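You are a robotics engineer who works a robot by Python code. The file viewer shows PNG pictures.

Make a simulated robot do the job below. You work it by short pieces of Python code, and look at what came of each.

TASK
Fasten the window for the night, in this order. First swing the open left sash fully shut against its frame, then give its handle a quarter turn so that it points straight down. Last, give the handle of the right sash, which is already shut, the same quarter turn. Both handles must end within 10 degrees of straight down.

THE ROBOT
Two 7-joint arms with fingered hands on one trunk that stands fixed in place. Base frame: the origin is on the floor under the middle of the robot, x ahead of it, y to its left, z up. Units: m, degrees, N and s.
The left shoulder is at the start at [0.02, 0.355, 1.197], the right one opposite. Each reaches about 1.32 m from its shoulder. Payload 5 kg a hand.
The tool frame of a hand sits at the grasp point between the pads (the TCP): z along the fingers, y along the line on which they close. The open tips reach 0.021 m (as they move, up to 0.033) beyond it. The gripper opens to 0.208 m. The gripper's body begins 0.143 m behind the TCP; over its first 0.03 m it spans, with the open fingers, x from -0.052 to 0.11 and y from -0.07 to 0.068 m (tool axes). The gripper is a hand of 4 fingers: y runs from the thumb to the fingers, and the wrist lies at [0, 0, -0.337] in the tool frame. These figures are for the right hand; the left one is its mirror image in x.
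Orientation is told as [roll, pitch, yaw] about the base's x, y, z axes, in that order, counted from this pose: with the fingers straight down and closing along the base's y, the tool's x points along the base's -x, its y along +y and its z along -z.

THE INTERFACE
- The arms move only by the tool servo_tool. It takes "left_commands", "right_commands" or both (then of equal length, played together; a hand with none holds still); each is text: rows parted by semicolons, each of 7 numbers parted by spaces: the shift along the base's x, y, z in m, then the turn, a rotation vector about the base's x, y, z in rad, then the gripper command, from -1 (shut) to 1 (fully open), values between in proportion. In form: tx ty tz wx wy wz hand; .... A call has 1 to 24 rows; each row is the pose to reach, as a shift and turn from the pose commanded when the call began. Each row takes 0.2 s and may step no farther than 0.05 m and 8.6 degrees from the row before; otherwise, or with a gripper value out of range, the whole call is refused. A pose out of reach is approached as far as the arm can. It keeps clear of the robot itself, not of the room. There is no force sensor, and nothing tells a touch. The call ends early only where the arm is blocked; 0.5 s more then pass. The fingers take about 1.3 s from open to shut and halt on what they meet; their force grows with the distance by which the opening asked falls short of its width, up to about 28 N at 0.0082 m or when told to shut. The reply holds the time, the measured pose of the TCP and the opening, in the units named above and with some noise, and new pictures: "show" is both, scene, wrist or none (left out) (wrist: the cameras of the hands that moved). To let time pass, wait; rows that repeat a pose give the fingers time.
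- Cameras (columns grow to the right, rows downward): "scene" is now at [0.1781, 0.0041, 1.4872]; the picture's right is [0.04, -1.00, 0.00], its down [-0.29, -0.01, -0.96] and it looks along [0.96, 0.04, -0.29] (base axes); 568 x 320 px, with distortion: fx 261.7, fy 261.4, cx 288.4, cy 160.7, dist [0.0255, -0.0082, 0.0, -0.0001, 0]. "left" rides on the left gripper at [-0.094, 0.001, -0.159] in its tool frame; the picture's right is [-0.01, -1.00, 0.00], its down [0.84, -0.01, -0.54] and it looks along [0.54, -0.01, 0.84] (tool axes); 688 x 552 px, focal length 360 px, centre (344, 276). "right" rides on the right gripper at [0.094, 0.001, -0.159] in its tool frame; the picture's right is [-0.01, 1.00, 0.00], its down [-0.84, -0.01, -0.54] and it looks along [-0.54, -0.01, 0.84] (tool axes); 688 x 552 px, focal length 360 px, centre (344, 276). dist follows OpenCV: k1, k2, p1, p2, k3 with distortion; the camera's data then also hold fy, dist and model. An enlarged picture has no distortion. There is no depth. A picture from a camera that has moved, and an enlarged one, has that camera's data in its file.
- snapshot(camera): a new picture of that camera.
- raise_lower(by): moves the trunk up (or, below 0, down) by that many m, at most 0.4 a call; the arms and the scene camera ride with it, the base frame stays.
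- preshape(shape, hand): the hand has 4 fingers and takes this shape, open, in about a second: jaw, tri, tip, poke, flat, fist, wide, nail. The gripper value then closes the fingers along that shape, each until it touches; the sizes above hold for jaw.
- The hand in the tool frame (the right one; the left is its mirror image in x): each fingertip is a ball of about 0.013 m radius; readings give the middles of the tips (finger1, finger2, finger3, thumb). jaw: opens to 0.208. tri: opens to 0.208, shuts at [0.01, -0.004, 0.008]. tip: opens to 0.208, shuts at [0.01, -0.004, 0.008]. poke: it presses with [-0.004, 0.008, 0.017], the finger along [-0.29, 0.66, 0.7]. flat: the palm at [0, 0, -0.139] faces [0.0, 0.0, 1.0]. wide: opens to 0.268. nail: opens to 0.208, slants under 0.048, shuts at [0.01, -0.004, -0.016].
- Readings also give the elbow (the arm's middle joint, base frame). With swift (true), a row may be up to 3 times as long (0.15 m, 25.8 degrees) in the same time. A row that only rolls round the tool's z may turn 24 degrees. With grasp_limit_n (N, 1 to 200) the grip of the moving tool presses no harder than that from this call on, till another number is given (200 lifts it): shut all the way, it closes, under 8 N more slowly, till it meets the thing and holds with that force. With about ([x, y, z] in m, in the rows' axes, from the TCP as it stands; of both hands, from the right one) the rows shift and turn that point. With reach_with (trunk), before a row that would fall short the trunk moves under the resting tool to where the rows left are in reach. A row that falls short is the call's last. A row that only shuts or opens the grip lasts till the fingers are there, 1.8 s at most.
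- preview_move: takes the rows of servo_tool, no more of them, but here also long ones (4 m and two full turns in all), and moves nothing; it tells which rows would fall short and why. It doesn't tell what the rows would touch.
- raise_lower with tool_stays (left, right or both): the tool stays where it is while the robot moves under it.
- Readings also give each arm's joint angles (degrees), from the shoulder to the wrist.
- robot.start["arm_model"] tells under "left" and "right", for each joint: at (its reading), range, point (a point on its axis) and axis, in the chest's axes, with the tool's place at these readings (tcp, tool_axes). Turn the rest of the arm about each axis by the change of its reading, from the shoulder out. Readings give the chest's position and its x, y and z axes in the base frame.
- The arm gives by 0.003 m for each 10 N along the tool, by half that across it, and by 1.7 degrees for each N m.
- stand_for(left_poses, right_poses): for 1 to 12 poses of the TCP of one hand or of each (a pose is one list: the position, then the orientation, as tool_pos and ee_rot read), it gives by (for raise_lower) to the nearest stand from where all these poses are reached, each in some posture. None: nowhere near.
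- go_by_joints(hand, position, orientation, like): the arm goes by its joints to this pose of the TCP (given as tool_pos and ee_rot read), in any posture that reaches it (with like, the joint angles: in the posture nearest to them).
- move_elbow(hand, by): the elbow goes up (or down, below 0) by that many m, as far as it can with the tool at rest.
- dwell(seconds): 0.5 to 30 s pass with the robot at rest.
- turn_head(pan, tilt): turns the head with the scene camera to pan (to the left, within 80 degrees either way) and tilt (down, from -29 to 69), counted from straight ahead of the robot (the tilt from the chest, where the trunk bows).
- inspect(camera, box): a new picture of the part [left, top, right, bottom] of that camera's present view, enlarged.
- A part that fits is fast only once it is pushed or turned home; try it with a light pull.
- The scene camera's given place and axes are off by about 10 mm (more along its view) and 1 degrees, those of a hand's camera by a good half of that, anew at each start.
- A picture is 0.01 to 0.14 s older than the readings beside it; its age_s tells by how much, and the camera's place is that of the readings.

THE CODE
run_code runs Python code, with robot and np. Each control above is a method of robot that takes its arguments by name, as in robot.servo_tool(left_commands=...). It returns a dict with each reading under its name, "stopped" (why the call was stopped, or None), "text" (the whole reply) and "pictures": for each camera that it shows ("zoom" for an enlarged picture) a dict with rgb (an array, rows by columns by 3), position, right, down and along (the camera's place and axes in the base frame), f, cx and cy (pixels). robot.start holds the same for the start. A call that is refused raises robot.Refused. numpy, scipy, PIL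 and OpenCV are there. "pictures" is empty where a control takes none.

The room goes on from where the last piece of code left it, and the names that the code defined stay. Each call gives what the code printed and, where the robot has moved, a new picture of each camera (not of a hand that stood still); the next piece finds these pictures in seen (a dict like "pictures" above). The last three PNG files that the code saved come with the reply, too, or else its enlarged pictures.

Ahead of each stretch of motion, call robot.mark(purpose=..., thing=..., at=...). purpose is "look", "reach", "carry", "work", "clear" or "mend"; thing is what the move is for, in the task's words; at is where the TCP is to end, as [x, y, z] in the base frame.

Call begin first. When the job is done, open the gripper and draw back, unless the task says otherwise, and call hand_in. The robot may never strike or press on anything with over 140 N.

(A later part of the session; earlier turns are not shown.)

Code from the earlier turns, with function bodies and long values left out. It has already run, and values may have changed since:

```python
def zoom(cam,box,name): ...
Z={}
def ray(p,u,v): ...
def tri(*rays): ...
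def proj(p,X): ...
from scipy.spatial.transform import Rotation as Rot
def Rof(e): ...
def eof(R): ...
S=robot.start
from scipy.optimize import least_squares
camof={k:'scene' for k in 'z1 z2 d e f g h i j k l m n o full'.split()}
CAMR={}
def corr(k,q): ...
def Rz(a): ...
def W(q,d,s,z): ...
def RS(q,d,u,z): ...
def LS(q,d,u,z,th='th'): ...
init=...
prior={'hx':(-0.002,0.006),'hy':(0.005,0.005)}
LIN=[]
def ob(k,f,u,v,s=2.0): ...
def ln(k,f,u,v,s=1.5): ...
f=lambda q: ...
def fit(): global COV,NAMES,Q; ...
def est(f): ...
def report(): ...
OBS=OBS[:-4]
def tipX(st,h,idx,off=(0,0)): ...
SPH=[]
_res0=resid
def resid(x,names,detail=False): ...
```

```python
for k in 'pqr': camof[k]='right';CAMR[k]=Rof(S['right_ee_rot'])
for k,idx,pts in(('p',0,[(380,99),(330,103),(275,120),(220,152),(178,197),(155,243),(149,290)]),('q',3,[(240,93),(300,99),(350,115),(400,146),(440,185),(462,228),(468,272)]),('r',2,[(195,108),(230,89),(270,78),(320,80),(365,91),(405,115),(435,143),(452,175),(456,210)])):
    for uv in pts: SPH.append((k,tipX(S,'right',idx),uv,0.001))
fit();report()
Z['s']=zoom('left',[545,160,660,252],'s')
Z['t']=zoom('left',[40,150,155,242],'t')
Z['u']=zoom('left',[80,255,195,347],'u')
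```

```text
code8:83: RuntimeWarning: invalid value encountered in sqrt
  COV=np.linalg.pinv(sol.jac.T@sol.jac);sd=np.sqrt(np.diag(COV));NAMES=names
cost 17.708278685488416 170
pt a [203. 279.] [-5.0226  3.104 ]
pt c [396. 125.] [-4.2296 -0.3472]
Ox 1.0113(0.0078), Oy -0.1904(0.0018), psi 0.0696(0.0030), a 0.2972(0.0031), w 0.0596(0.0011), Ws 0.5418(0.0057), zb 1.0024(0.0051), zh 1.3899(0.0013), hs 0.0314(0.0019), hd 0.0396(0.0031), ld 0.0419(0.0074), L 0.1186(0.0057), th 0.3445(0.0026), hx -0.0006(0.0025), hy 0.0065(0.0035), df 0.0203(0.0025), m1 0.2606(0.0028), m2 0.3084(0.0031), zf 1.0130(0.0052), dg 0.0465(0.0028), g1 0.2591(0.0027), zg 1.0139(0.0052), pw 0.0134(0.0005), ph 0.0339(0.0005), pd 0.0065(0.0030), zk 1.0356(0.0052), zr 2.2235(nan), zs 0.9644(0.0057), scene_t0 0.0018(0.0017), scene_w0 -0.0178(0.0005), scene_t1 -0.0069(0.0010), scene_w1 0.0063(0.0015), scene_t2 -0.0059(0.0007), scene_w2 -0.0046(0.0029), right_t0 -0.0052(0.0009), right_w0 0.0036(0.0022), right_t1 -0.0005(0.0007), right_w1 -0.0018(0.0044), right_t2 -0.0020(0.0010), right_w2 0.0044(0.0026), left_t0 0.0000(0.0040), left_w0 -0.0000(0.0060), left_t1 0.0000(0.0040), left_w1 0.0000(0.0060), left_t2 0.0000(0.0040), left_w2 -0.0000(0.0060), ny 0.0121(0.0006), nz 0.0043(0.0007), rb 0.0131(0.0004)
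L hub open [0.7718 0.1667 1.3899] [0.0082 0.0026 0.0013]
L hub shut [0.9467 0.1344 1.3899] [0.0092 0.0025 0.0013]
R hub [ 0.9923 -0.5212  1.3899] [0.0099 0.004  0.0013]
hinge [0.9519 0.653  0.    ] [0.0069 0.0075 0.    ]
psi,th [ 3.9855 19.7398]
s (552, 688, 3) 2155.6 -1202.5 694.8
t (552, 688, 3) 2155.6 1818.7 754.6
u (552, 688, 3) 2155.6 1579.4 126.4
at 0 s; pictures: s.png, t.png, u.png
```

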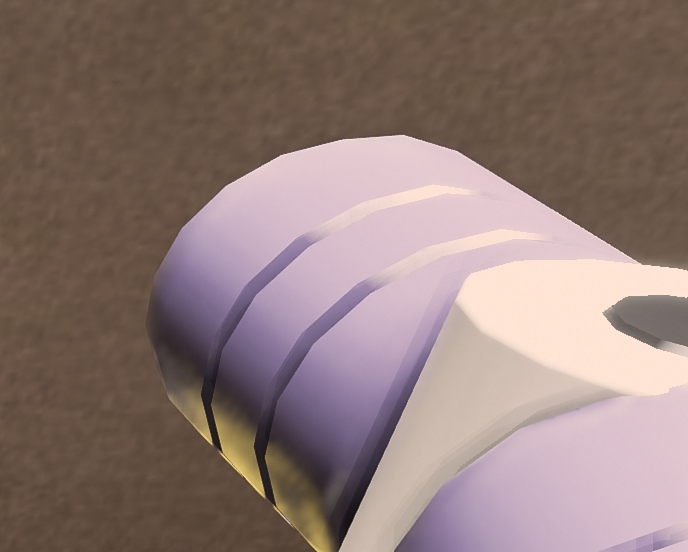

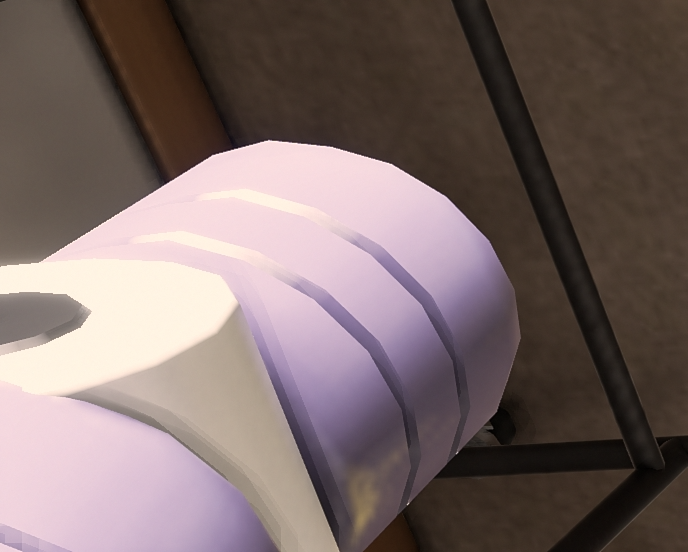

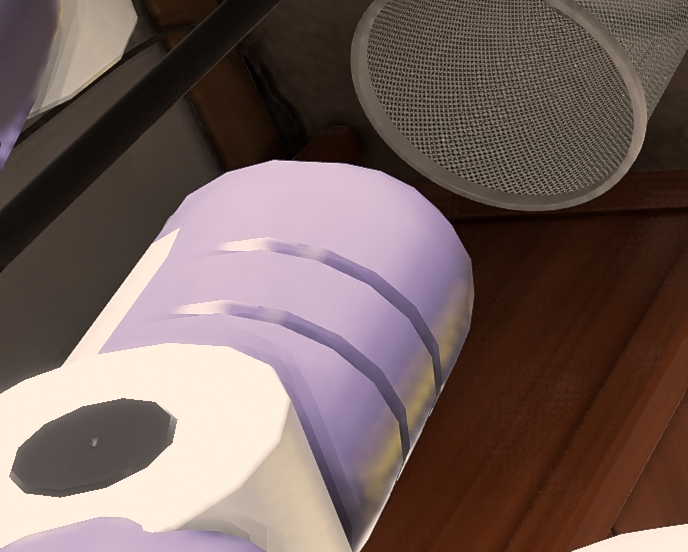

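```python
init.pop('zr',None)
for k in 'stu': camof[k]='left';CAMR[k]=Rof(S['left_ee_rot'])
for k,idx,pts in(('s',3,[(403,135),(345,139),(282,155),(226,185),(181,230),(154,279),(146,327)]),('t',0,[(268,140),(330,146),(392,164),(446,195),(489,240),(514,289),(521,337)]),('u',1,[(186,196),(222,173),(275,160),(325,162),(375,170),(415,188),(450,220),(469,255),(474,295)])):
    for uv in pts: SPH.append((k,tipX(S,'left',idx),uv,0.001))
fit();report()
def Rx(a): return Rot.from_rotvec([a,0,0]).as_matrix()
RF=Rof([0,-90,0])   # fingers ahead, closing along y
def Ltool(q,th,phi,dd=0.0,u=0.068,flip=False):
    # th: sash angle, phi: handle turn (0 level .. pi/2 down), dd: depth offset
    hub=LS(q,-q['ld']+dd,q['hs'],q['zh'],th);B=Rz(q['psi']-th)@Rx(-phi)
    return hub+B@np.array([0,u,0]),B@Rx(np.pi/2+(np.pi if flip else 0))@RF
def Rtool(q,phi,dd=0.0,u=0.068,flip=False):
    hub=RS(q,-q['ld']+dd,q['hs'],q['zh']);B=Rz(q['psi'])@Rx(phi)
    return hub+B@np.array([0,-u,0]),B@Rx(np.pi/2+(np.pi if flip else 0))@RF
def rows(p0,R0_,poses):
    return '; '.join(' '.join('%.5f'%v for v in [*(p-p0),*Rot.from_matrix(R@R0_.T).as_rotvec(),g]) for p,R,g in poses)
pL,RL=np.array(S['left_tool_pos']),Rof(S['left_ee_rot'])
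pR,RR=np.array(S['right_tool_pos']),Rof(S['right_ee_rot'])
for flip in(False,True):
    seq=[Ltool(Q,Q['th'],0,-0.10,flip=flip),Ltool(Q,Q['th'],0,flip=flip),Ltool(Q,0.,0,flip=flip),Ltool(Q,0.,np.pi/4,flip=flip),Ltool(Q,0.,np.pi/2,flip=flip),Ltool(Q,0.,np.pi/2,-0.15,flip=flip)]
    print(flip,seq[0][0],'\n',seq[0][1])
    print(robot.preview_move(left_commands=rows(pL,RL,[(p,R,0) for p,R in seq]))['text'])
    seq=[Rtool(Q,0,-0.10,flip=flip),Rtool(Q,0,flip=flip),Rtool(Q,np.pi/4,flip=flip),Rtool(Q,np.pi/2,flip=flip),Rtool(Q,np.pi/2,-0.15,flip=flip)]
    print(flip,seq[0][0],'\n',seq[0][1])
    print(robot.preview_move(right_commands=rows(pR,RR,[(p,R,0) for p,R in seq]))['text'])
```

```text
cost 22.115932124837126 193
pt a [203. 279.] [-5.0224  3.1046]
pt c [396. 125.] [-4.2276 -0.3472]
Ox 1.0113(0.0078), Oy -0.1904(0.0018), psi 0.0696(0.0030), a 0.2972(0.0031), w 0.0596(0.0011), Ws 0.5418(0.0057), zb 1.0024(0.0051), zh 1.3899(0.0013), hs 0.0314(0.0019), hd 0.0396(0.0031), ld 0.0419(0.0074), L 0.1186(0.0057), th 0.3445(0.0026), hx -0.0006(0.0025), hy 0.0065(0.0035), df 0.0203(0.0025), m1 0.2606(0.0028), m2 0.3084(0.0031), zf 1.0130(0.0052), dg 0.0465(0.0028), g1 0.2591(0.0027), zg 1.0139(0.0052), pw 0.0134(0.0005), ph 0.0339(0.0005), pd 0.0065(0.0030), zk 1.0356(0.0052), zs 0.9644(0.0057), scene_t0 0.0018(0.0017), scene_w0 -0.0178(0.0005), scene_t1 -0.0069(0.0010), scene_w1 0.0063(0.0015), scene_t2 -0.0060(0.0007), scene_w2 -0.0046(0.0029), right_t0 -0.0052(0.0009), right_w0 0.0036(0.0022), right_t1 -0.0005(0.0007), right_w1 -0.0018(0.0044), right_t2 -0.0020(0.0010), right_w2 0.0044(0.0026), left_t0 0.0041(0.0010), left_w0 -0.0014(0.0052), left_t1 0.0022(0.0014), left_w1 -0.0001(0.0055), left_t2 0.0121(0.0010), left_w2 -0.0014(0.0031), ny 0.0121(0.0006), nz 0.0043(0.0006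), rb 0.0131(0.0004)
L hub open [0.7718 0.1667 1.3899] [0.0082 0.0026 0.0013]
L hub shut [0.9466 0.1344 1.3899] [0.0092 0.0025 0.0013]
R hub [ 0.9923 -0.5212  1.3899] [0.0099 0.004  0.0013]
hinge [0.9519 0.653  0.    ] [0.0069 0.0075 0.    ]
psi,th [ 3.9855 19.7398]
False [0.694  0.2593 1.3899] 
 [[ 0.2715  0.      0.9624]
 [ 0.9624  0.     -0.2715]
 [-0.      1.     -0.    ]]
every row is in reach
left fingertips at the last pose, as now bent (base frame): [[0.797, 0.241, 1.352], [0.797, 0.241, 1.294], [0.813, 0.007, 1.294], [0.813, 0.007, 1.352]]
False [ 0.8973 -0.5959  1.3899] 
 [[-0.0695 -0.      0.9976]
 [ 0.9976  0.      0.0695]
 [-0.      1.     -0.    ]]
right hand would fall short: row 1, 2, 3, 4 (row 1: joint 1, 7 at its end (1 is at the shoulder); short by 0.171 m and 39.0 degrees; another posture of the arm reaches the last pose; with reach_with the robot looks for a place from which the rows are in reach)
right fingertips at the last pose, as now bent (base frame): [[0.86, -0.647, 1.352], [0.86, -0.647, 1.294], [0.844, -0.415, 1.294], [0.843, -0.414, 1.352]]
True [0.694  0.2593 1.3899] 
 [[-0.2715 -0.      0.9624]
 [-0.9624 -0.     -0.2715]
 [ 0.     -1.      0.    ]]
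every row is in reach
left fingertips at the last pose, as now bent (base frame): [[0.813, 0.007, 1.294], [0.813, 0.007, 1.352], [0.797, 0.241, 1.352], [0.797, 0.241, 1.294]]
True [ 0.8973 -0.5959  1.3899] 
 [[ 0.0695  0.      0.9976]
 [-0.9976 -0.      0.0695]
 [ 0.     -1.      0.    ]]
every row is in reach
right fingertips at the last pose, as now bent (base frame): [[0.844, -0.415, 1.294], [0.844, -0.415, 1.352], [0.86, -0.647, 1.352], [0.859, -0.648, 1.294]]
at 0 s; pictures: scene
```

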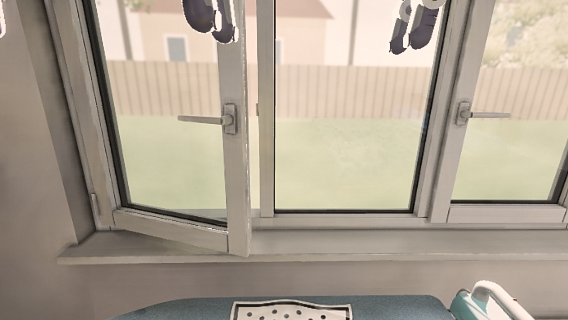

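```python
def ease(n,a=0.25,b=0.25):
    t=np.linspace(0,1,2001);v=np.minimum(1,np.minimum((t+1e-3)/max(a,1e-6),(1-t+1e-3)/max(b,1e-6)))
    s=np.cumsum(v);s=(s-s[0])/(s[-1]-s[0]);return np.interp(np.arange(1,n+1)/n,t,s)
def swingtwist(Ra,Rb,s):
    ax=np.cross(Ra[:,2],Rb[:,2]);an=np.arctan2(np.linalg.norm(ax),Ra[:,2]@Rb[:,2]);ax=ax/(np.linalg.norm(ax)+1e-12)
    tw=Rot.from_matrix((Rot.from_rotvec(ax*an).as_matrix()@Ra).T@Rb).as_rotvec()[2]
    return Rot.from_rotvec(ax*an*s).as_matrix()@Ra@Rz(tw*s)
def steps(p0,R0_,poses):
    m=[0,0]
    for p,R,g in poses:
        m=[max(m[0],np.linalg.norm(p-p0)),max(m[1],np.degrees(Rot.from_matrix(R@R0_.T).magnitude()))];p0,R0_=p,R
    return m
def gof(w): return -1+2*w/0.208
CMD={'left':(pL,RL),'right':(pR,RR)}
def go(hand,poses,**kw):
    p0,R0_=CMD[hand]
    r=robot.servo_tool(**{hand+'_commands':rows(p0,R0_,poses)},**kw)
    CMD[hand]=poses[-1][:2]
    print('stopped',r['stopped'],'t',r['time_s'])
    for k in('tool_pos','ee_rot','gripper_width','fingertips','joint angles','elbow'):print(k,r[hand+'_'+k])
    Rm=Rof(r[hand+'_ee_rot'])
    print('err pos',np.array(r[hand+'_tool_pos'])-poses[-1][0],'err rot',np.degrees(Rot.from_matrix(Rm@poses[-1][1].T).as_rotvec()),'chest',r['chest position'])
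    return r
p1,R1=Ltool(Q,Q['th'],0,-0.10,u=0.07)
poses=[]
for s in ease(21,0.2,0.2):
    p=pL+(p1-pL)*s+np.array([0,0,-0.03])*np.sin(np.pi*s)
    poses.append((p,swingtwist(RL,R1,s),1+(gof(0.06)-1)*min(1,s*1.2)))
print(steps(pL,RL,poses))
pv=robot.preview_move(left_commands=rows(pL,RL,poses))['text'];print(pv)
if pv.startswith('every row') and steps(pL,RL,poses)[1]<8.6:
    robot.mark(purpose='reach',thing='handle of the left sash',at=[float(v) for v in p1])
    r1=go('left',poses,show='both')
```

```text
[np.float64(0.021262435224604456), np.float64(8.24688518763349)]
every row is in reach
left fingertips at the last pose, as now bent (base frame): [[0.694, 0.231, 1.508], [0.71, 0.286, 1.508], [0.71, 0.286, 1.274], [0.694, 0.231, 1.274]]
stopped None t 4.6
tool_pos [0.6944, 0.2597, 1.3906]
ee_rot [90.2, 0.1, -105.7]
gripper_width 0.0593
fingertips [[-0.029, 0.0429, 0.0078], [0.0292, 0.0432, 0.0085], [0.0288, -0.0413, 0.0082], [-0.0285, -0.0431, 0.0086]]
joint angles [133.8, 63.6, -106.2, 140.9, -149.8, 59.1, -90.7]
elbow [0.2135, 0.7955, 1.3669]
err pos [-0.0002 -0.0015  0.0007] err rot [ 0.042  -0.2196  0.0541] chest [-0.0002, 0.0011, 1.1967]
at 5 s; pictures: scene, left
```

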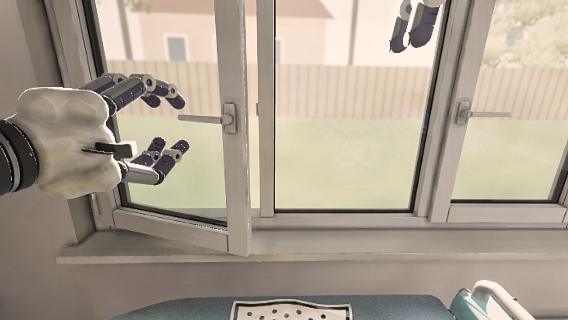

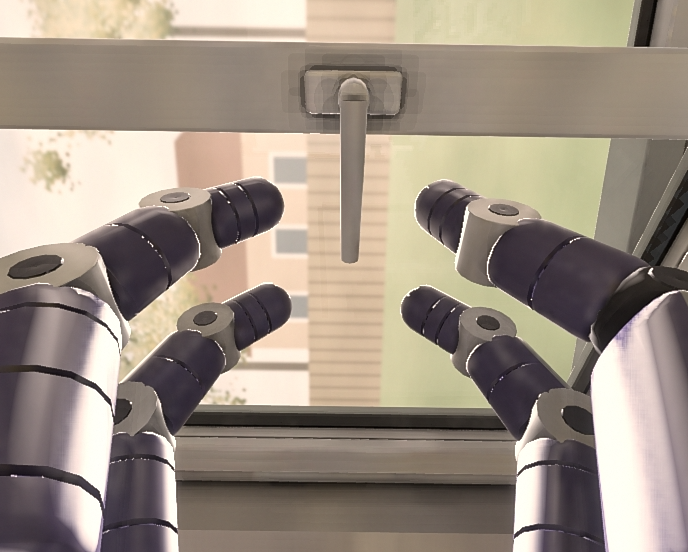

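```python
def hz(cam,box,name,st):
    Z[name]=zoom(cam,box,name);camof[name]=cam
    CAMR[name]=np.eye(3) if cam=='scene' else Rof(st[cam+'_ee_rot'])
hz('left',[275,30,435,158],'A1',r1)
hz('left',[230,160,470,352],'A2',r1)
hz('scene',[120,70,215,123.5],'A3',r1)
for k in('A1','A2'):
    C=corr(k,Q)
    print(k,[proj(C,LS(Q,-Q['hd'],Q['hs'],Q['zh'])),proj(C,LS(Q,-Q['ld'],Q['hs']+Q['L'],Q['zh']))],[proj(C,LS(Q,-Q['pd'],Q['hs']+a*Q['pw'],Q['zh']+b*Q['ph'])) for a in(-1,1) for b in(-1,1)])
def tips(st,h): return [np.array(st[h+'_tool_pos'])+Rof(st[h+'_ee_rot'])@np.array(t) for t in st[h+'_fingertips']]
for k in('A2','A3'):
    C=corr(k,Q);print(k,[(proj(C,X),0.013*C['f']/((X-C['position'])@C['along'])) for X in tips(r1,'left')])
```

```text
A1 (552, 688, 3) 1549.3 296.7 1058.6
A2 (552, 688, 3) 1032.9 326.8 333.3
A3 (319, 568, 3) 1562.3 999.6 539.3
A1 [array([329.9127, 230.7408]), array([312.071 , 969.9028])] [array([547.8116, 117.2255]), array([109.64  , 109.0253]), array([530.885 , 307.9231]), array([117.7104, 300.5328])]
A2 [array([ 348.9425, -218.624 ]), array([337.0477, 274.1666])] [array([ 494.2131, -294.3033]), array([ 202.0893, -299.7702]), array([ 482.9284, -167.1674]), array([ 207.4698, -172.0944])]
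A2 [(array([ 71.8879, 118.7577]), np.float64(83.49627542550121)), (array([107.1248, 414.4292]), np.float64(69.6148454175393)), (array([559.0798, 419.7295]), np.float64(69.46142808032106)), (array([620.7129, 128.8745]), np.float64(82.5447312379632))]
A3 [(array([340.2294, 195.5622]), np.float64(39.728469499615876)), (array([198.2237, 186.9058]), np.float64(38.44290781244254)), (array([230.535 , 430.8874]), np.float64(36.72390612942822)), (array([367.422 , 450.2128]), np.float64(37.775189212645515))]
at 5 s; pictures: A1.png, A2.png, A3.png
```

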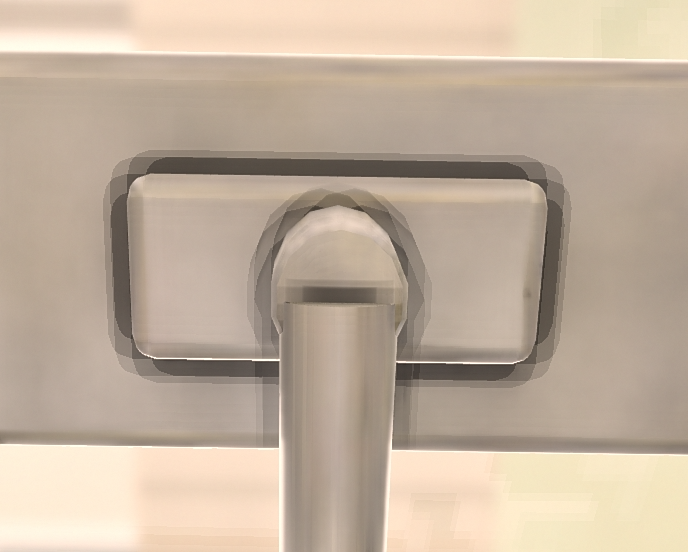

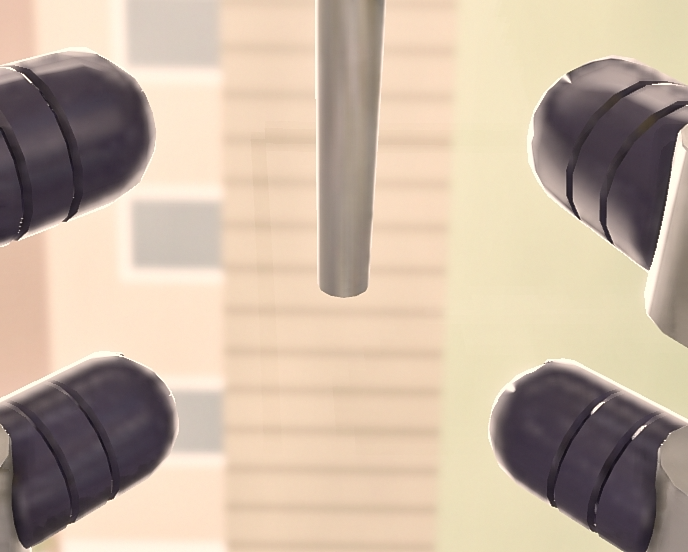

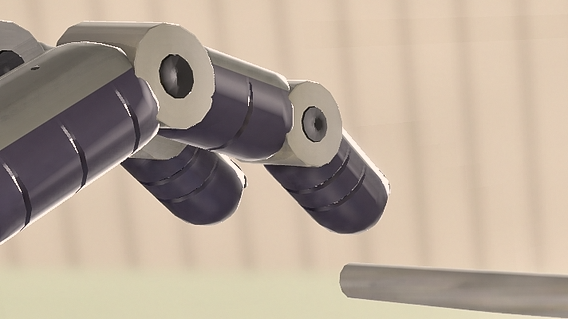

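```python
ob('A1',lambda q:LS(q,-q['hd'],q['hs'],q['zh']),341,297,5)
for a,b,uv in((-1,1,(131,178)),(-1,-1,(546,185)),(1,-1,(534,363)),(1,1,(136,359))):
    ob('A1',lambda q,a=a,b=b:LS(q,-q['pd'],q['hs']+a*q['pw'],q['zh']+b*q['ph']),*uv,8)
f=lambda q:LS(q,-q['ld'],q['hs']+q['L'],q['zh']);ob('A2',f,344,286,3);ob('A3',f,346,281,3)
f=lambda q:(LS(q,-q['ld'],0,q['zh']),LS(q,-q['ld'],0.2,q['zh']));ln('A1',f,332,551,2);ln('A1',f,338,340,2);ln('i',f,320,184,1.5);ln('i',f,110,168,1.5)
f=lambda q:(RS(q,-q['ld'],0,q['zh']),RS(q,-q['ld'],0.2,q['zh']));ln('n',f,240,161,1.5);ln('n',f,420,163,1.5);ln('a',f,150,283,3)
f=lambda q:(LS(q,0,q['w'],1.0),LS(q,0,q['w'],1.5)); ln('A1',f,0,444,5);ln('A1',f,687,454,5)
f=lambda q:(LS(q,0,0,1.0),LS(q,0,0,1.5)); ln('A1',f,0,56,8);ln('A1',f,687,64,8)
T=tips(r1,'left')
for k,idx,pts in(('A2',0,[(85,48),(120,60),(145,88),(156,130),(148,165),(125,192)]),('A2',1,[(110,352),(145,362),(168,385),(179,420),(172,452),(150,477)]),('A2',2,[(555,358),(520,370),(497,395),(489,425),(495,457),(518,485)]),('A2',3,[(605,57),(565,72),(538,102),(528,138),(535,175),(560,207)]),('A3',0,[(388,200),(380,220),(360,232),(340,233)]),('A3',1,[(243,195),(232,217),(212,225),(192,223)])):
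    for uv in pts: SPH.append((k,T[idx],uv,0.0015))
init['dl']=0.0
prior['dl']=(0,0.006)
_res1=resid
def resid(x,names,detail=False):
    q=dict(zip(names,x));return np.r_[_res1(x,names,detail),(q['ld']-q['hd']-q['dl'])/0.0005]
fit();report()
```

```text
cost 34.25832754889143 252
pt a [203. 279.] [-4.9829  5.669 ]
pt c [396. 125.] [-3.8145  0.5006]
Ox 1.0333(0.0036), Oy -0.1935(0.0014), psi 0.0722(0.0021), a 0.3055(0.0013), w 0.0608(0.0008), Ws 0.5552(0.0032), zb 0.9898(0.0020), zh 1.3879(0.0004), hs 0.0307(0.0008), hd 0.0427(0.0017), ld 0.0461(0.0022), L 0.1194(0.0016), th 0.3435(0.0025), hx -0.0005(0.0025), hy 0.0068(0.0034), df 0.0218(0.0024), m1 0.2676(0.0016), m2 0.3164(0.0016), zf 1.0005(0.0026), dg 0.0479(0.0029), g1 0.2659(0.0016), zg 1.0022(0.0030), pw 0.0137(0.0004), ph 0.0347(0.0004), pd 0.0089(0.0016), zk 1.0241(0.0030), zs 0.9506(0.0028), scene_t0 0.0017(0.0011), scene_w0 -0.0178(0.0005), scene_t1 -0.0077(0.0007), scene_w1 0.0059(0.0010), scene_t2 -0.0062(0.0006), scene_w2 -0.0017(0.0017), right_t0 -0.0031(0.0006), right_w0 0.0082(0.0016), right_t1 0.0009(0.0006), right_w1 -0.0142(0.0025), right_t2 -0.0008(0.0008), right_w2 0.0072(0.0021), left_t0 0.0039(0.0010), left_w0 -0.0037(0.0042), left_t1 0.0015(0.0010), left_w1 -0.0039(0.0053), left_t2 0.0115(0.0008), left_w2 -0.0013(0.0026), ny 0.0122(0.0005), nz 0.0044(0.0005), rb 0.0132(0.0002), dl 0.0034(0.0020)
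L hub open [0.7839 0.172  1.3879] [0.0027 0.0008 0.0004]
L hub shut [0.9631 0.1384 1.3879] [0.0034 0.0012 0.0004]
R hub [ 1.0116 -0.5321  1.3879] [0.0036 0.0023 0.0004]
hinge [0.9702 0.6716 0.    ] [0.0043 0.0034 0.    ]
psi,th [ 4.1394 19.6805]
at 5 s; pictures: none, as the robot has not moved
```

```python
UG=0.070;DD=-0.008
p2,R2=Ltool(Q,Q['th'],0,DD,u=UG)
pa,Ra=CMD['left']
poses=[(pa+(p2-pa)*s,swingtwist(Ra,R2,s),gof(0.06-0.018*s)) for s in ease(6,0.3,0.5)]
print(p2,steps(pa,Ra,poses))
robot.mark(purpose='reach',thing='handle of the left sash',at=[float(v) for v in p2])
r2=go('left',poses,show='both')
hz('left',[200,30,500,271],'B1',r2)
hz('left',[220,190,480,399],'B2',r2)
hz('scene',[155,88,250,141.5],'B3',r2)
for k in('B1','B2','B3'):
    C=corr(k,Q)
    print(k,[proj(C,LS(Q,-Q['hd'],Q['hs'],Q['zh'])),proj(C,LS(Q,-Q['ld'],Q['hs']+Q['L'],Q['zh']))],[proj(C,X) for X in tips(r2,'left')])
```

```text
[0.795  0.2416 1.3879] [np.float64(0.02833010335412991), np.float64(0.05899336162971758)]
stopped None t 6.3
tool_pos [0.7953, 0.2408, 1.3878]
ee_rot [90.1, 0.0, -105.7]
gripper_width 0.0424
fingertips [[-0.0289, 0.033, 0.008], [0.0285, 0.0351, 0.0082], [0.0283, -0.034, 0.0084], [-0.0293, -0.0346, 0.0089]]
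joint angles [128.7, 56.2, -108.0, 129.1, -155.6, 53.6, -88.3]
elbow [0.2718, 0.759, 1.384]
err pos [ 0.0003 -0.0008 -0.0001] err rot [-0.0269 -0.0963 -0.1588] chest [0.0001, 0.0001, 1.198]
B1 (552, 688, 3) 825.3 330.3 563.5
B2 (552, 688, 3) 951.6 328.2 227.1
B3 (319, 568, 3) 1560.0 793.0 432.8
B1 [array([350.1986, 176.9957]), array([336.7703, 705.6684])] [array([177.7581, 400.5799]), array([189.381, 632.2  ]), array([483.1062, 634.9584]), array([519.0403, 402.2181])]
B2 [array([ 351.1438, -218.5531]), array([335.6605, 391.0251])] [array([152.3138,  39.2474]), array([165.7154, 306.3135]), array([504.3909, 309.494 ]), array([545.8242,  41.1363])]
B3 [array([401.7311, 195.7915]), array([142.3548, 179.0494])] [array([302.1137, 106.4623]), array([179.2044,  94.607 ]), array([196.3753, 263.9757]), array([316.8996, 275.823 ])]
at 6 s; pictures: scene, left, B1.png, B2.png, B3.png
```

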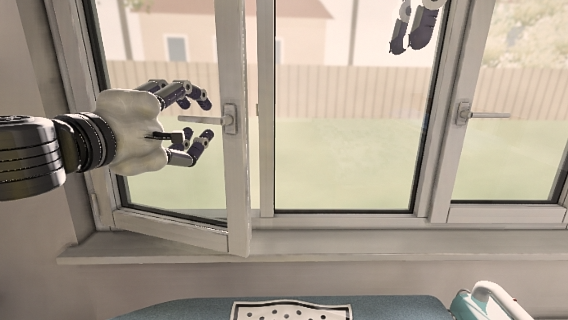

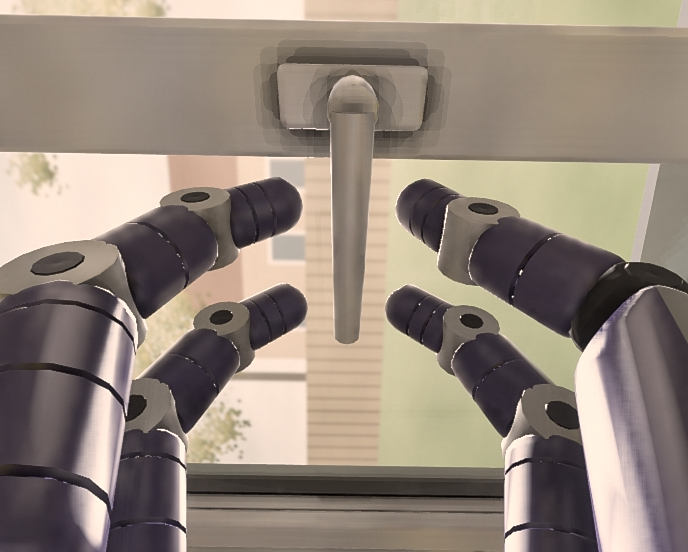

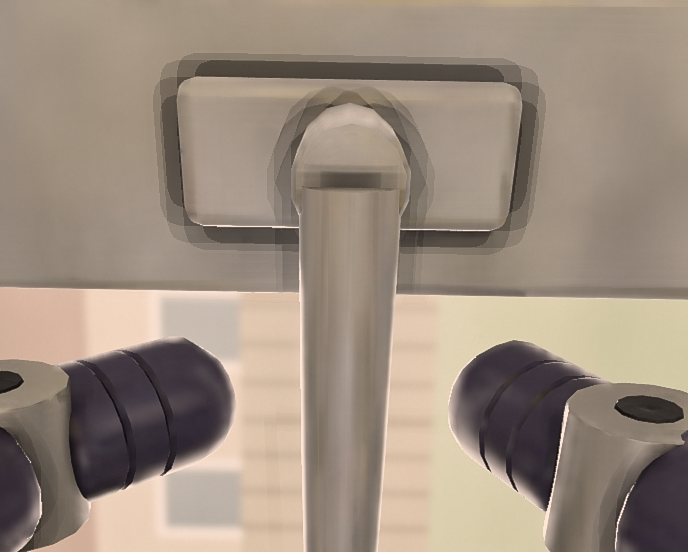

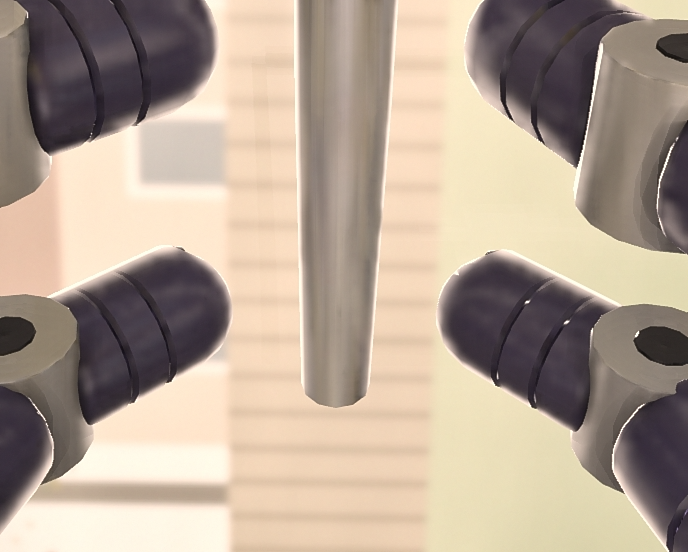

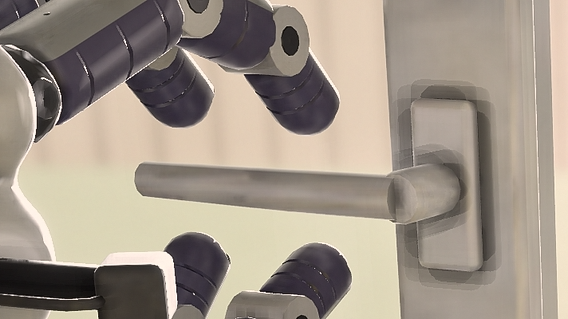

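```python
ob('B1',lambda q:LS(q,-q['hd'],q['hs'],q['zh']),350,178,4)
for a,b,uv in((-1,1,(179,80)),(-1,-1,(521,86)),(1,-1,(504,230)),(1,1,(191,224))):
    ob('B1',lambda q,a=a,b=b:LS(q,-q['pd'],q['hs']+a*q['pw'],q['zh']+b*q['ph']),*uv,6)
f=lambda q:LS(q,-q['ld'],q['hs']+q['L'],q['zh']);ob('B2',f,335,391,3)
f=lambda q:(LS(q,-q['ld'],0,q['zh']),LS(q,-q['ld'],0.2,q['zh']));ln('B1',f,341,551,2);ln('B1',f,349,240,2)
f=lambda q:(LS(q,0,q['w'],1.0),LS(q,0,q['w'],1.5)); ln('B1',f,0,287,4);ln('B1',f,687,298,4)
T=tips(r2,'left')
for k,idx,pts in(('B1',0,[(185,338),(215,356),(231,380),(235,402),(228,430),(205,457)]),('B2',1,[(175,247),(205,261),(225,285),(232,310),(224,340),(205,362)]),('B2',2,[(497,250),(465,262),(444,287),(437,312),(443,342),(460,364)]),('B1',3,[(515,341),(482,352),(457,378),(448,405),(455,435),(472,459)]),('B3',0,[(339,104),(330,125),(312,134),(292,133)]),('B3',1,[(214,95),(205,117),(187,127),(168,125)]),('B3',2,[(190,232),(212,237),(228,255)]),('B3',3,[(315,242),(338,251),(351,272)])):
    for uv in pts: SPH.append((k,T[idx],uv,0.0015))
fit();report()
pn,Rn=Ltool(Q,Q['th'],0,DD,u=UG);print('new target in tool axes',R2.T@(pn-p2))
if np.linalg.norm(pn-p2)<0.003:
    robot.mark(purpose='reach',thing='handle of the left sash',at=[float(v) for v in p2])
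    r3=go('left',[(p2,R2,-1)],show='both')
    hz('left',[200,130,500,371],'C1',r3)
    hz('scene',[155,88,250,141.5],'C3',r3)
```

```text
cost 42.06779796646141 306
pt a [203. 279.] [-4.9728  5.7265]
pt c [396. 125.] [-3.9751  0.5033]
Ox 1.0334(0.0030), Oy -0.1936(0.0012), psi 0.0721(0.0019), a 0.3056(0.0011), w 0.0608(0.0008), Ws 0.5553(0.0027), zb 0.9894(0.0016), zh 1.3876(0.0003), hs 0.0307(0.0008), hd 0.0425(0.0016), ld 0.0460(0.0021), L 0.1195(0.0015), th 0.3434(0.0025), hx -0.0005(0.0025), hy 0.0069(0.0034), df 0.0218(0.0024), m1 0.2677(0.0015), m2 0.3165(0.0015), zf 1.0000(0.0024), dg 0.0480(0.0028), g1 0.2660(0.0015), zg 1.0017(0.0029), pw 0.0136(0.0003), ph 0.0346(0.0003), pd 0.0088(0.0014), zk 1.0235(0.0028), zs 0.9501(0.0025), scene_t0 0.0016(0.0010), scene_w0 -0.0179(0.0005), scene_t1 -0.0077(0.0007), scene_w1 0.0064(0.0009), scene_t2 -0.0060(0.0005), scene_w2 -0.0018(0.0014), right_t0 -0.0032(0.0006), right_w0 0.0083(0.0015), right_t1 0.0009(0.0006), right_w1 -0.0138(0.0021), right_t2 -0.0009(0.0007), right_w2 0.0073(0.0017), left_t0 0.0033(0.0007), left_w0 -0.0046(0.0025), left_t1 0.0011(0.0006), left_w1 -0.0021(0.0035), left_t2 0.0115(0.0007), left_w2 -0.0014(0.0021), ny 0.0121(0.0005), nz 0.0044(0.0005), rb 0.0132(0.0002), dl 0.0034(0.0019)
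L hub open [0.7842 0.172  1.3876] [0.002  0.0006 0.0003]
L hub shut [0.9633 0.1385 1.3876] [0.0026 0.0011 0.0003]
R hub [ 1.0117 -0.5323  1.3876] [0.003  0.0018 0.0003]
hinge [0.9703 0.6719 0.    ] [0.0037 0.003  0.    ]
psi,th [ 4.1296 19.6726]
new target in tool axes [ 0.0001 -0.0003  0.0002]
stopped None t 8.3
tool_pos [0.7963, 0.2417, 1.3872]
ee_rot [89.9, 0.2, -105.7]
gripper_width 0.0107
fingertips [[-0.0286, 0.0178, 0.0077], [0.0286, 0.018, 0.008], [0.0292, -0.0182, 0.0071], [-0.029, -0.0177, 0.0084]]
joint angles [128.7, 56.3, -108.1, 129.0, -155.6, 53.2, -88.6]
elbow [0.269, 0.7606, 1.3827]
err pos [ 0.0013  0.0001 -0.0007] err rot [ 0.2195  0.0425 -0.1587] chest [0.0002, -0.0001, 1.198]
C1 (552, 688, 3) 825.3 330.3 334.4
C3 (319, 568, 3) 1560.0 793.0 432.8
at 8 s; pictures: scene, left, C1.png, C3.png
```

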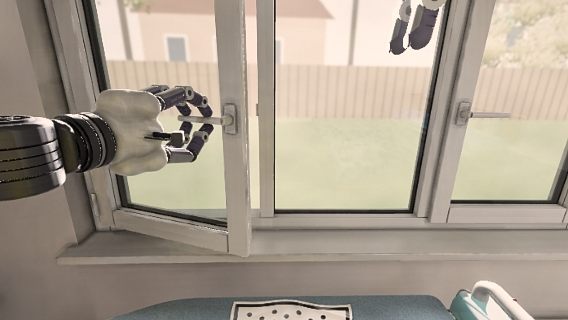

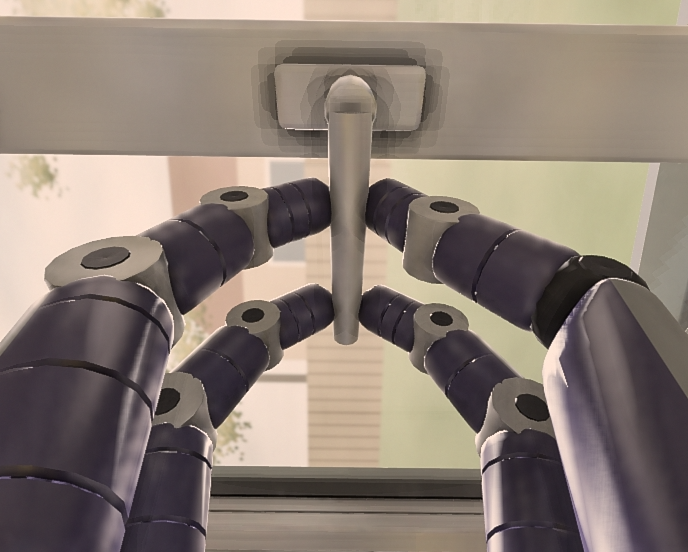

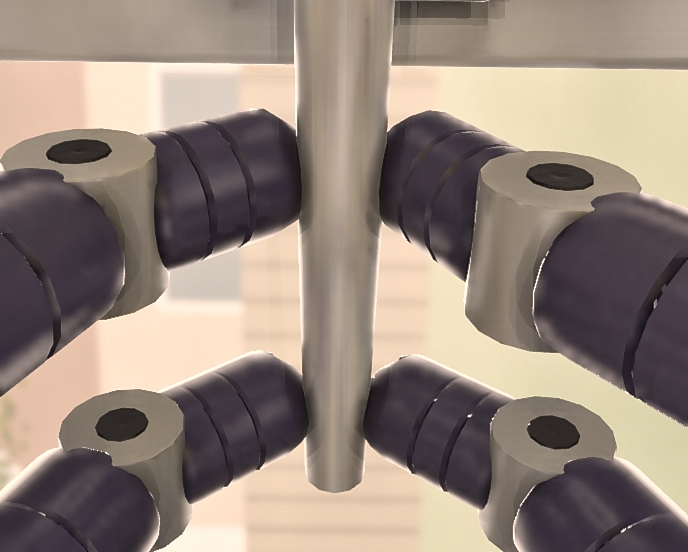

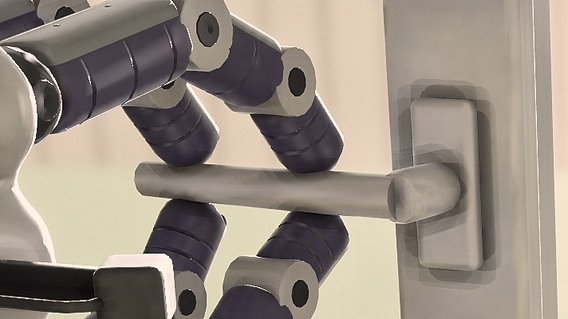

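```python
QL=dict(Q)
off=R2.T@(p2-Ltool(QL,QL['th'],0,DD,u=UG)[0])
def Lp(th,phi,dd=DD):
    p,R=Ltool(QL,float(th),phi,dd,u=UG);return p+R@off,R
THE=-0.004
poses=[(*Lp(QL['th']+(THE-QL['th'])*s,0),-1) for s in ease(12,0.2,0.6)]
print(poses[-1][0],steps(*CMD['left'],poses))
robot.mark(purpose='work',thing='left sash',at=[float(v) for v in poses[-1][0]])
r4=go('left',poses,show='both')
hz('left',[200,30,500,271],'D1',r4)
hz('scene',[200,85,295,138.5],'D2',r4)
hz('scene',[200,190,295,243.5],'D3',r4)
for k in('D1','D2'):
    C=corr(k,Q)
    print(k,[proj(C,LS(Q,-Q['hd'],Q['hs'],Q['zh'],0.)),proj(C,LS(Q,-Q['ld'],Q['hs']+Q['L'],Q['zh'],0.))],[proj(C,X) for X in tips(r4,'left')])
C=corr('D3',Q)
for th in(0.,0.01,0.02):print(th,proj(C,LS(Q,0,0,Q['zb'],th)),proj(C,LS(Q,0,Q['w'],Q['zb'],th)))
```

```text
[0.9519 0.2076 1.3879] [np.float64(0.02234038217894886), np.float64(2.7549655628613015)]
stopped None t 11.1
tool_pos [0.9501, 0.2083, 1.388]
ee_rot [89.7, 0.2, -85.8]
gripper_width 0.0111
fingertips [[-0.0286, 0.0178, 0.0077], [0.0286, 0.018, 0.008], [0.0284, -0.0183, 0.0073], [-0.029, -0.0177, 0.0084]]
joint angles [122.9, 32.9, -108.9, 106.3, -155.7, 71.5, -83.1]
elbow [0.3991, 0.6006, 1.4306]
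err pos [-0.0018  0.0007  0.0001] err rot [ 0.1771  0.3141 -0.1583] chest [0.0002, 0.0003, 1.1984]
D1 (552, 688, 3) 825.3 330.3 563.5
D2 (319, 568, 3) 1562.3 527.1 451.1
D3 (319, 568, 3) 1562.3 527.1 -174.6
D1 [array([350.1842, 178.2767]), array([338.4519, 704.2814])] [array([254.3088, 411.0193]), array([261.7798, 639.0362]), array([415.8515, 642.5414]), array([432.9512, 410.7142])]
D2 [array([298.8531, 162.959 ]), array([ 56.2808, 160.446 ])] [array([212.0063, 125.8472]), array([ 95.3115, 123.2702]), array([ 99.6651, 197.3234]), array([215.6575, 197.6958])]
0.0 [373.9539 196.2075] [272.6481 196.4658]
0.01 [373.3687 201.0918] [271.6074 200.8318]
0.02 [372.6822 206.0323] [270.4715 205.2425]
at 11 s; pictures: scene, left, D1.png, D2.png, D3.png
```

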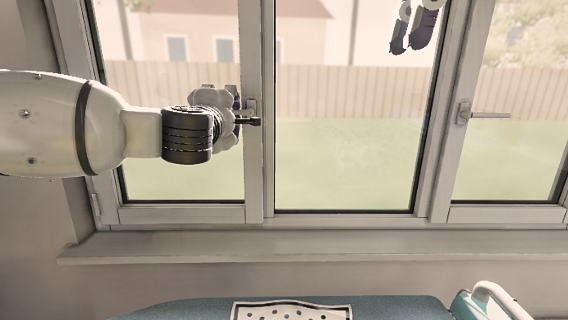

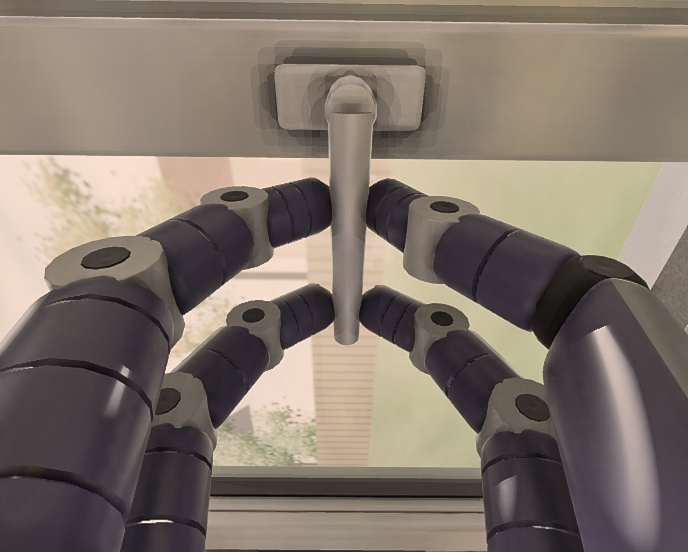

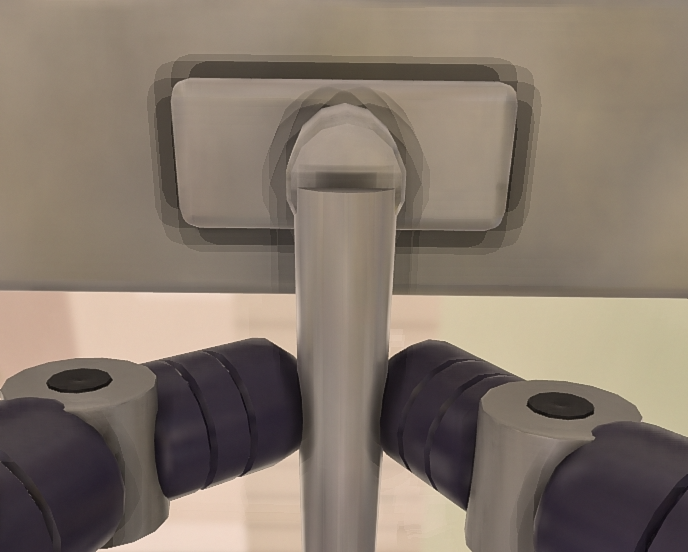

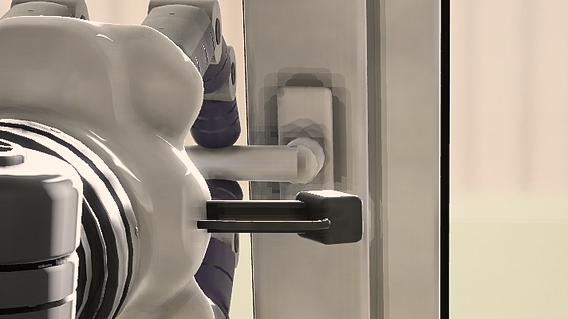

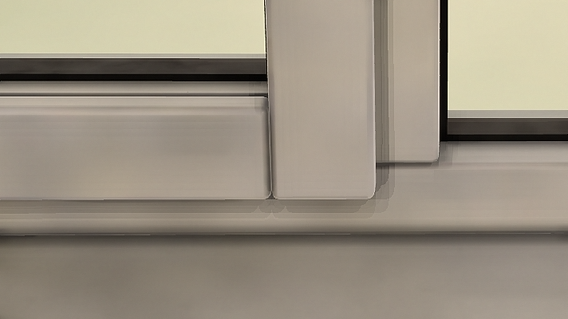

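```python
from scipy.ndimage import gaussian_filter1d
hz('scene',[110,190,205,243.5],'E1',r4)
hz('scene',[200,190,295,243.5],'E2',r4)
hz('scene',[430,190,525,243.5],'E3',r4)
def edges(k,u,hw=8):
    g=Z[k]['rgb'].astype(float).mean(2)[:,u-hw:u+hw].mean(1);d=gaussian_filter1d(g,1.0,order=1);out=[]
    for i in range(2,len(d)-2):
        a=abs(d[i])
        if a>2.5 and a>=abs(d[i-1]) and a>abs(d[i+1]):
            o=0.5*(abs(d[i-1])-abs(d[i+1]))/(abs(d[i-1])-2*a+abs(d[i+1]));out.append((i+o,d[i]))
    return out
def toW(X,q=None):
    q=q or Q;return Rz(-q['psi'])@(X-np.array([q['Ox'],q['Oy'],0]))
def onplane(k,u,v,d=0.):
    o,r=ray(corr(k,Q),u,v);o=toW(o);r=Rz(-Q['psi'])@r;return o+r*(d-o[0])/r[0]
for k,us in(('E1',(120,300,520)),('E2',(40,230,320)),('E3',(50,200,500))):
    for u in us:
        print(k,u,'s=%.3f'%onplane(k,u,150)[1],[('%.4f'%onplane(k,u,v)[2],int(d)) for v,d in edges(k,u)])
```

```text
E1 (319, 568, 3) 1562.3 1058.8 -173.2
E2 (319, 568, 3) 1562.3 527.1 -174.6
E3 (319, 568, 3) 1567.0 -834.2 -173.3
E1 120 s=0.764 [('1.0839', -19), ('1.0810', -37), ('1.0710', -13), ('1.0664', 26), ('1.0585', -20), ('1.0564', 29), ('1.0441', -6), ('0.9879', -11), ('0.9846', 2), ('0.9792', 6), ('0.9752', 3), ('0.9686', -5), ('0.9653', -7), ('0.9635', -11), ('0.9608', 3), ('0.9561', 4)]
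E1 300 s=0.660 [('1.0840', -14), ('1.0809', -50), ('1.0708', -17), ('1.0662', 30), ('1.0642', 10), ('1.0585', -28), ('1.0565', 41), ('1.0495', -8), ('1.0440', -8), ('1.0169', 8), ('0.9900', -9), ('0.9881', -9), ('0.9789', 7), ('0.9749', 3), ('0.9729', -2), ('0.9683', -6), ('0.9653', -10), ('0.9641', -7), ('0.9608', 4), ('0.9562', 4)]
E1 520 s=0.533 [('1.0838', -14), ('1.0808', -43), ('1.0708', -17), ('1.0661', 30), ('1.0584', -29), ('1.0563', 38), ('1.0496', -9), ('1.0460', 3), ('0.9876', -14), ('0.9835', 2), ('0.9788', 7), ('0.9691', -6), ('0.9655', -5), ('0.9635', -8), ('0.9609', 3), ('0.9561', 4)]
E2 40 s=0.502 [('1.0838', -15), ('1.0808', -46), ('1.0707', -17), ('1.0661', 32), ('1.0640', 9), ('1.0625', 9), ('1.0583', -29), ('1.0562', 43), ('1.0500', -5), ('1.0475', 3), ('1.0441', -6), ('0.9879', -11), ('0.9787', 6), ('0.9750', 3), ('0.9728', -3), ('0.9688', -6), ('0.9656', -8), ('0.9636', -8), ('0.9609', 4), ('0.9560', 5)]
E2 230 s=0.391 [('1.0838', -15), ('1.0807', -45), ('1.0781', -3), ('1.0707', -19), ('1.0660', 33), ('1.0636', 10), ('1.0608', 6), ('1.0582', -26), ('1.0561', 38), ('1.0497', -9), ('1.0474', 3), ('1.0439', -4), ('0.9878', -23), ('0.9856', 5), ('0.9837', 3), ('0.9786', 7), ('0.9749', 3), ('0.9729', -2), ('0.9691', -6), ('0.9657', -8), ('0.9638', -9), ('0.9608', 3), ('0.9587', 4), ('0.9562', 4)]
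E2 320 s=0.337 [('0.9900', -4), ('0.9875', -20), ('0.9833', 3), ('0.9784', 7), ('0.9747', 2), ('0.9723', -2), ('0.9692', -6), ('0.9657', -7), ('0.9633', -5), ('0.9611', 4), ('0.9562', 5)]
E3 50 s=-0.327 [('0.9905', -5), ('0.9888', -12), ('0.9850', 3), ('0.9795', 6), ('0.9693', -6), ('0.9656', -12), ('0.9613', 5), ('0.9573', 5)]
E3 200 s=-0.421 [('1.0846', -14), ('1.0815', -49), ('1.0715', -16), ('1.0669', 27), ('1.0649', 14), ('1.0593', -13), ('1.0569', 23), ('1.0509', -4), ('1.0483', 5), ('0.9908', -5), ('0.9887', -11), ('0.9847', 3), ('0.9792', 6), ('0.9694', -5), ('0.9658', -10), ('0.9639', -9), ('0.9613', 4), ('0.9570', 5)]
E3 500 s=-0.612 [('1.0847', -11), ('1.0816', -43), ('1.0716', -15), ('1.0669', 30), ('1.0593', -14), ('1.0570', 19), ('1.0509', -4), ('0.9889', -11), ('0.9855', 4), ('0.9794', 4), ('0.9733', -2), ('0.9692', -5), ('0.9647', -13), ('0.9614', 7), ('0.9569', 6)]
at 11 s; pictures: E1.png, E2.png, E3.png
```

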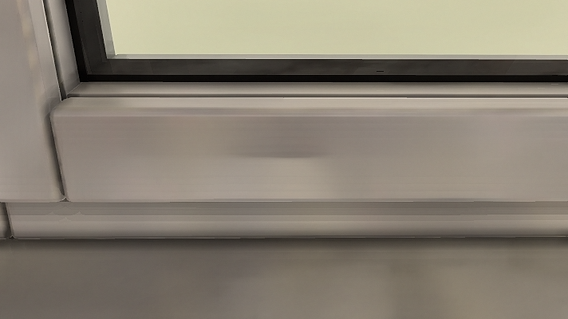

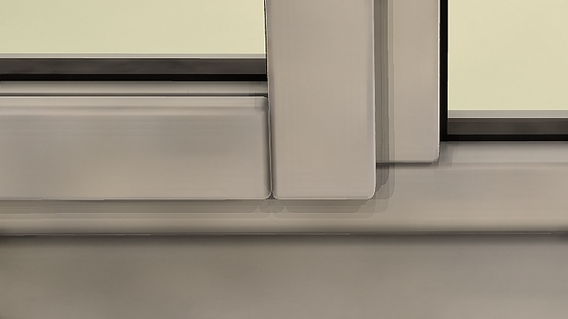

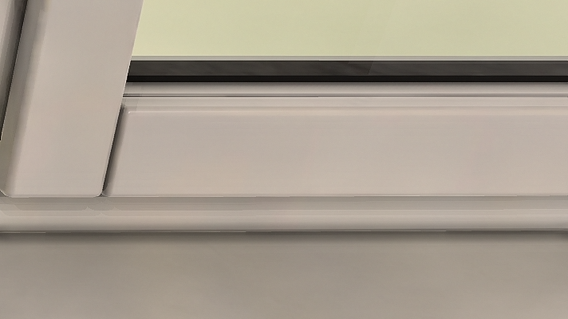

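```python
THE2=-0.0105
poses=[(*Lp(THE+(THE2-THE)*s,0),-1) for s in (0.6,1.0)]
robot.mark(purpose='work',thing='left sash',at=[float(v) for v in poses[-1][0]])
r5=go('left',poses,show='both')
def flush(st):
    hz('scene',[110,190,205,243.5],'E1',st)
    hz('scene',[200,190,295,243.5],'E2',st)
    hz('scene',[430,190,525,243.5],'E3',st)
    for k,us in(('E1',(120,520)),('E2',(40,230)),('E3',(200,500))):
        for u in us:
            print(k,u,'s=%.3f'%onplane(k,u,150)[1],[('%.4f'%onplane(k,u,v)[2]) for v,d in edges(k,u) if abs(d)>12])
flush(r5)
hz('left',[200,30,500,271],'D1',r5)
```

```text
stopped None t 11.8
tool_pos [0.9525, 0.2079, 1.3887]
ee_rot [90.0, 0.3, -85.5]
gripper_width 0.0111
fingertips [[-0.0286, 0.0178, 0.0077], [0.0286, 0.018, 0.008], [0.0292, -0.0183, 0.0073], [-0.029, -0.0177, 0.0084]]
joint angles [122.8, 32.6, -109.0, 106.1, -156.2, 71.8, -82.8]
elbow [0.4043, 0.6037, 1.4297]
err pos [-0.0024  0.0004  0.0008] err rot [ 0.299   0.0241 -0.2312] chest [-0.0002, 0.0004, 1.1984]
E1 (319, 568, 3) 1562.3 1058.8 -173.2
E2 (319, 568, 3) 1562.3 527.1 -174.6
E3 (319, 568, 3) 1567.0 -834.2 -173.3
E1 120 s=0.764 ['1.0840', '1.0811', '1.0711', '1.0665', '1.0588', '1.0565', '0.9882']
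E1 520 s=0.533 ['1.0843', '1.0813', '1.0712', '1.0666', '1.0589', '1.0567']
E2 40 s=0.503 ['1.0843', '1.0814', '1.0713', '1.0666', '1.0588', '1.0568', '0.9884']
E2 230 s=0.391 ['1.0843', '1.0814', '1.0713', '1.0666', '1.0588', '1.0568', '0.9885']
E3 200 s=-0.422 ['1.0848', '1.0817', '1.0717', '1.0670', '1.0594', '1.0572']
E3 500 s=-0.612 ['1.0819', '1.0719', '1.0671', '1.0572', '0.9891', '0.9660']
D1 (552, 688, 3) 825.3 330.3 563.5
at 12 s; pictures: scene, E2.png, E3.png, D1.png
```

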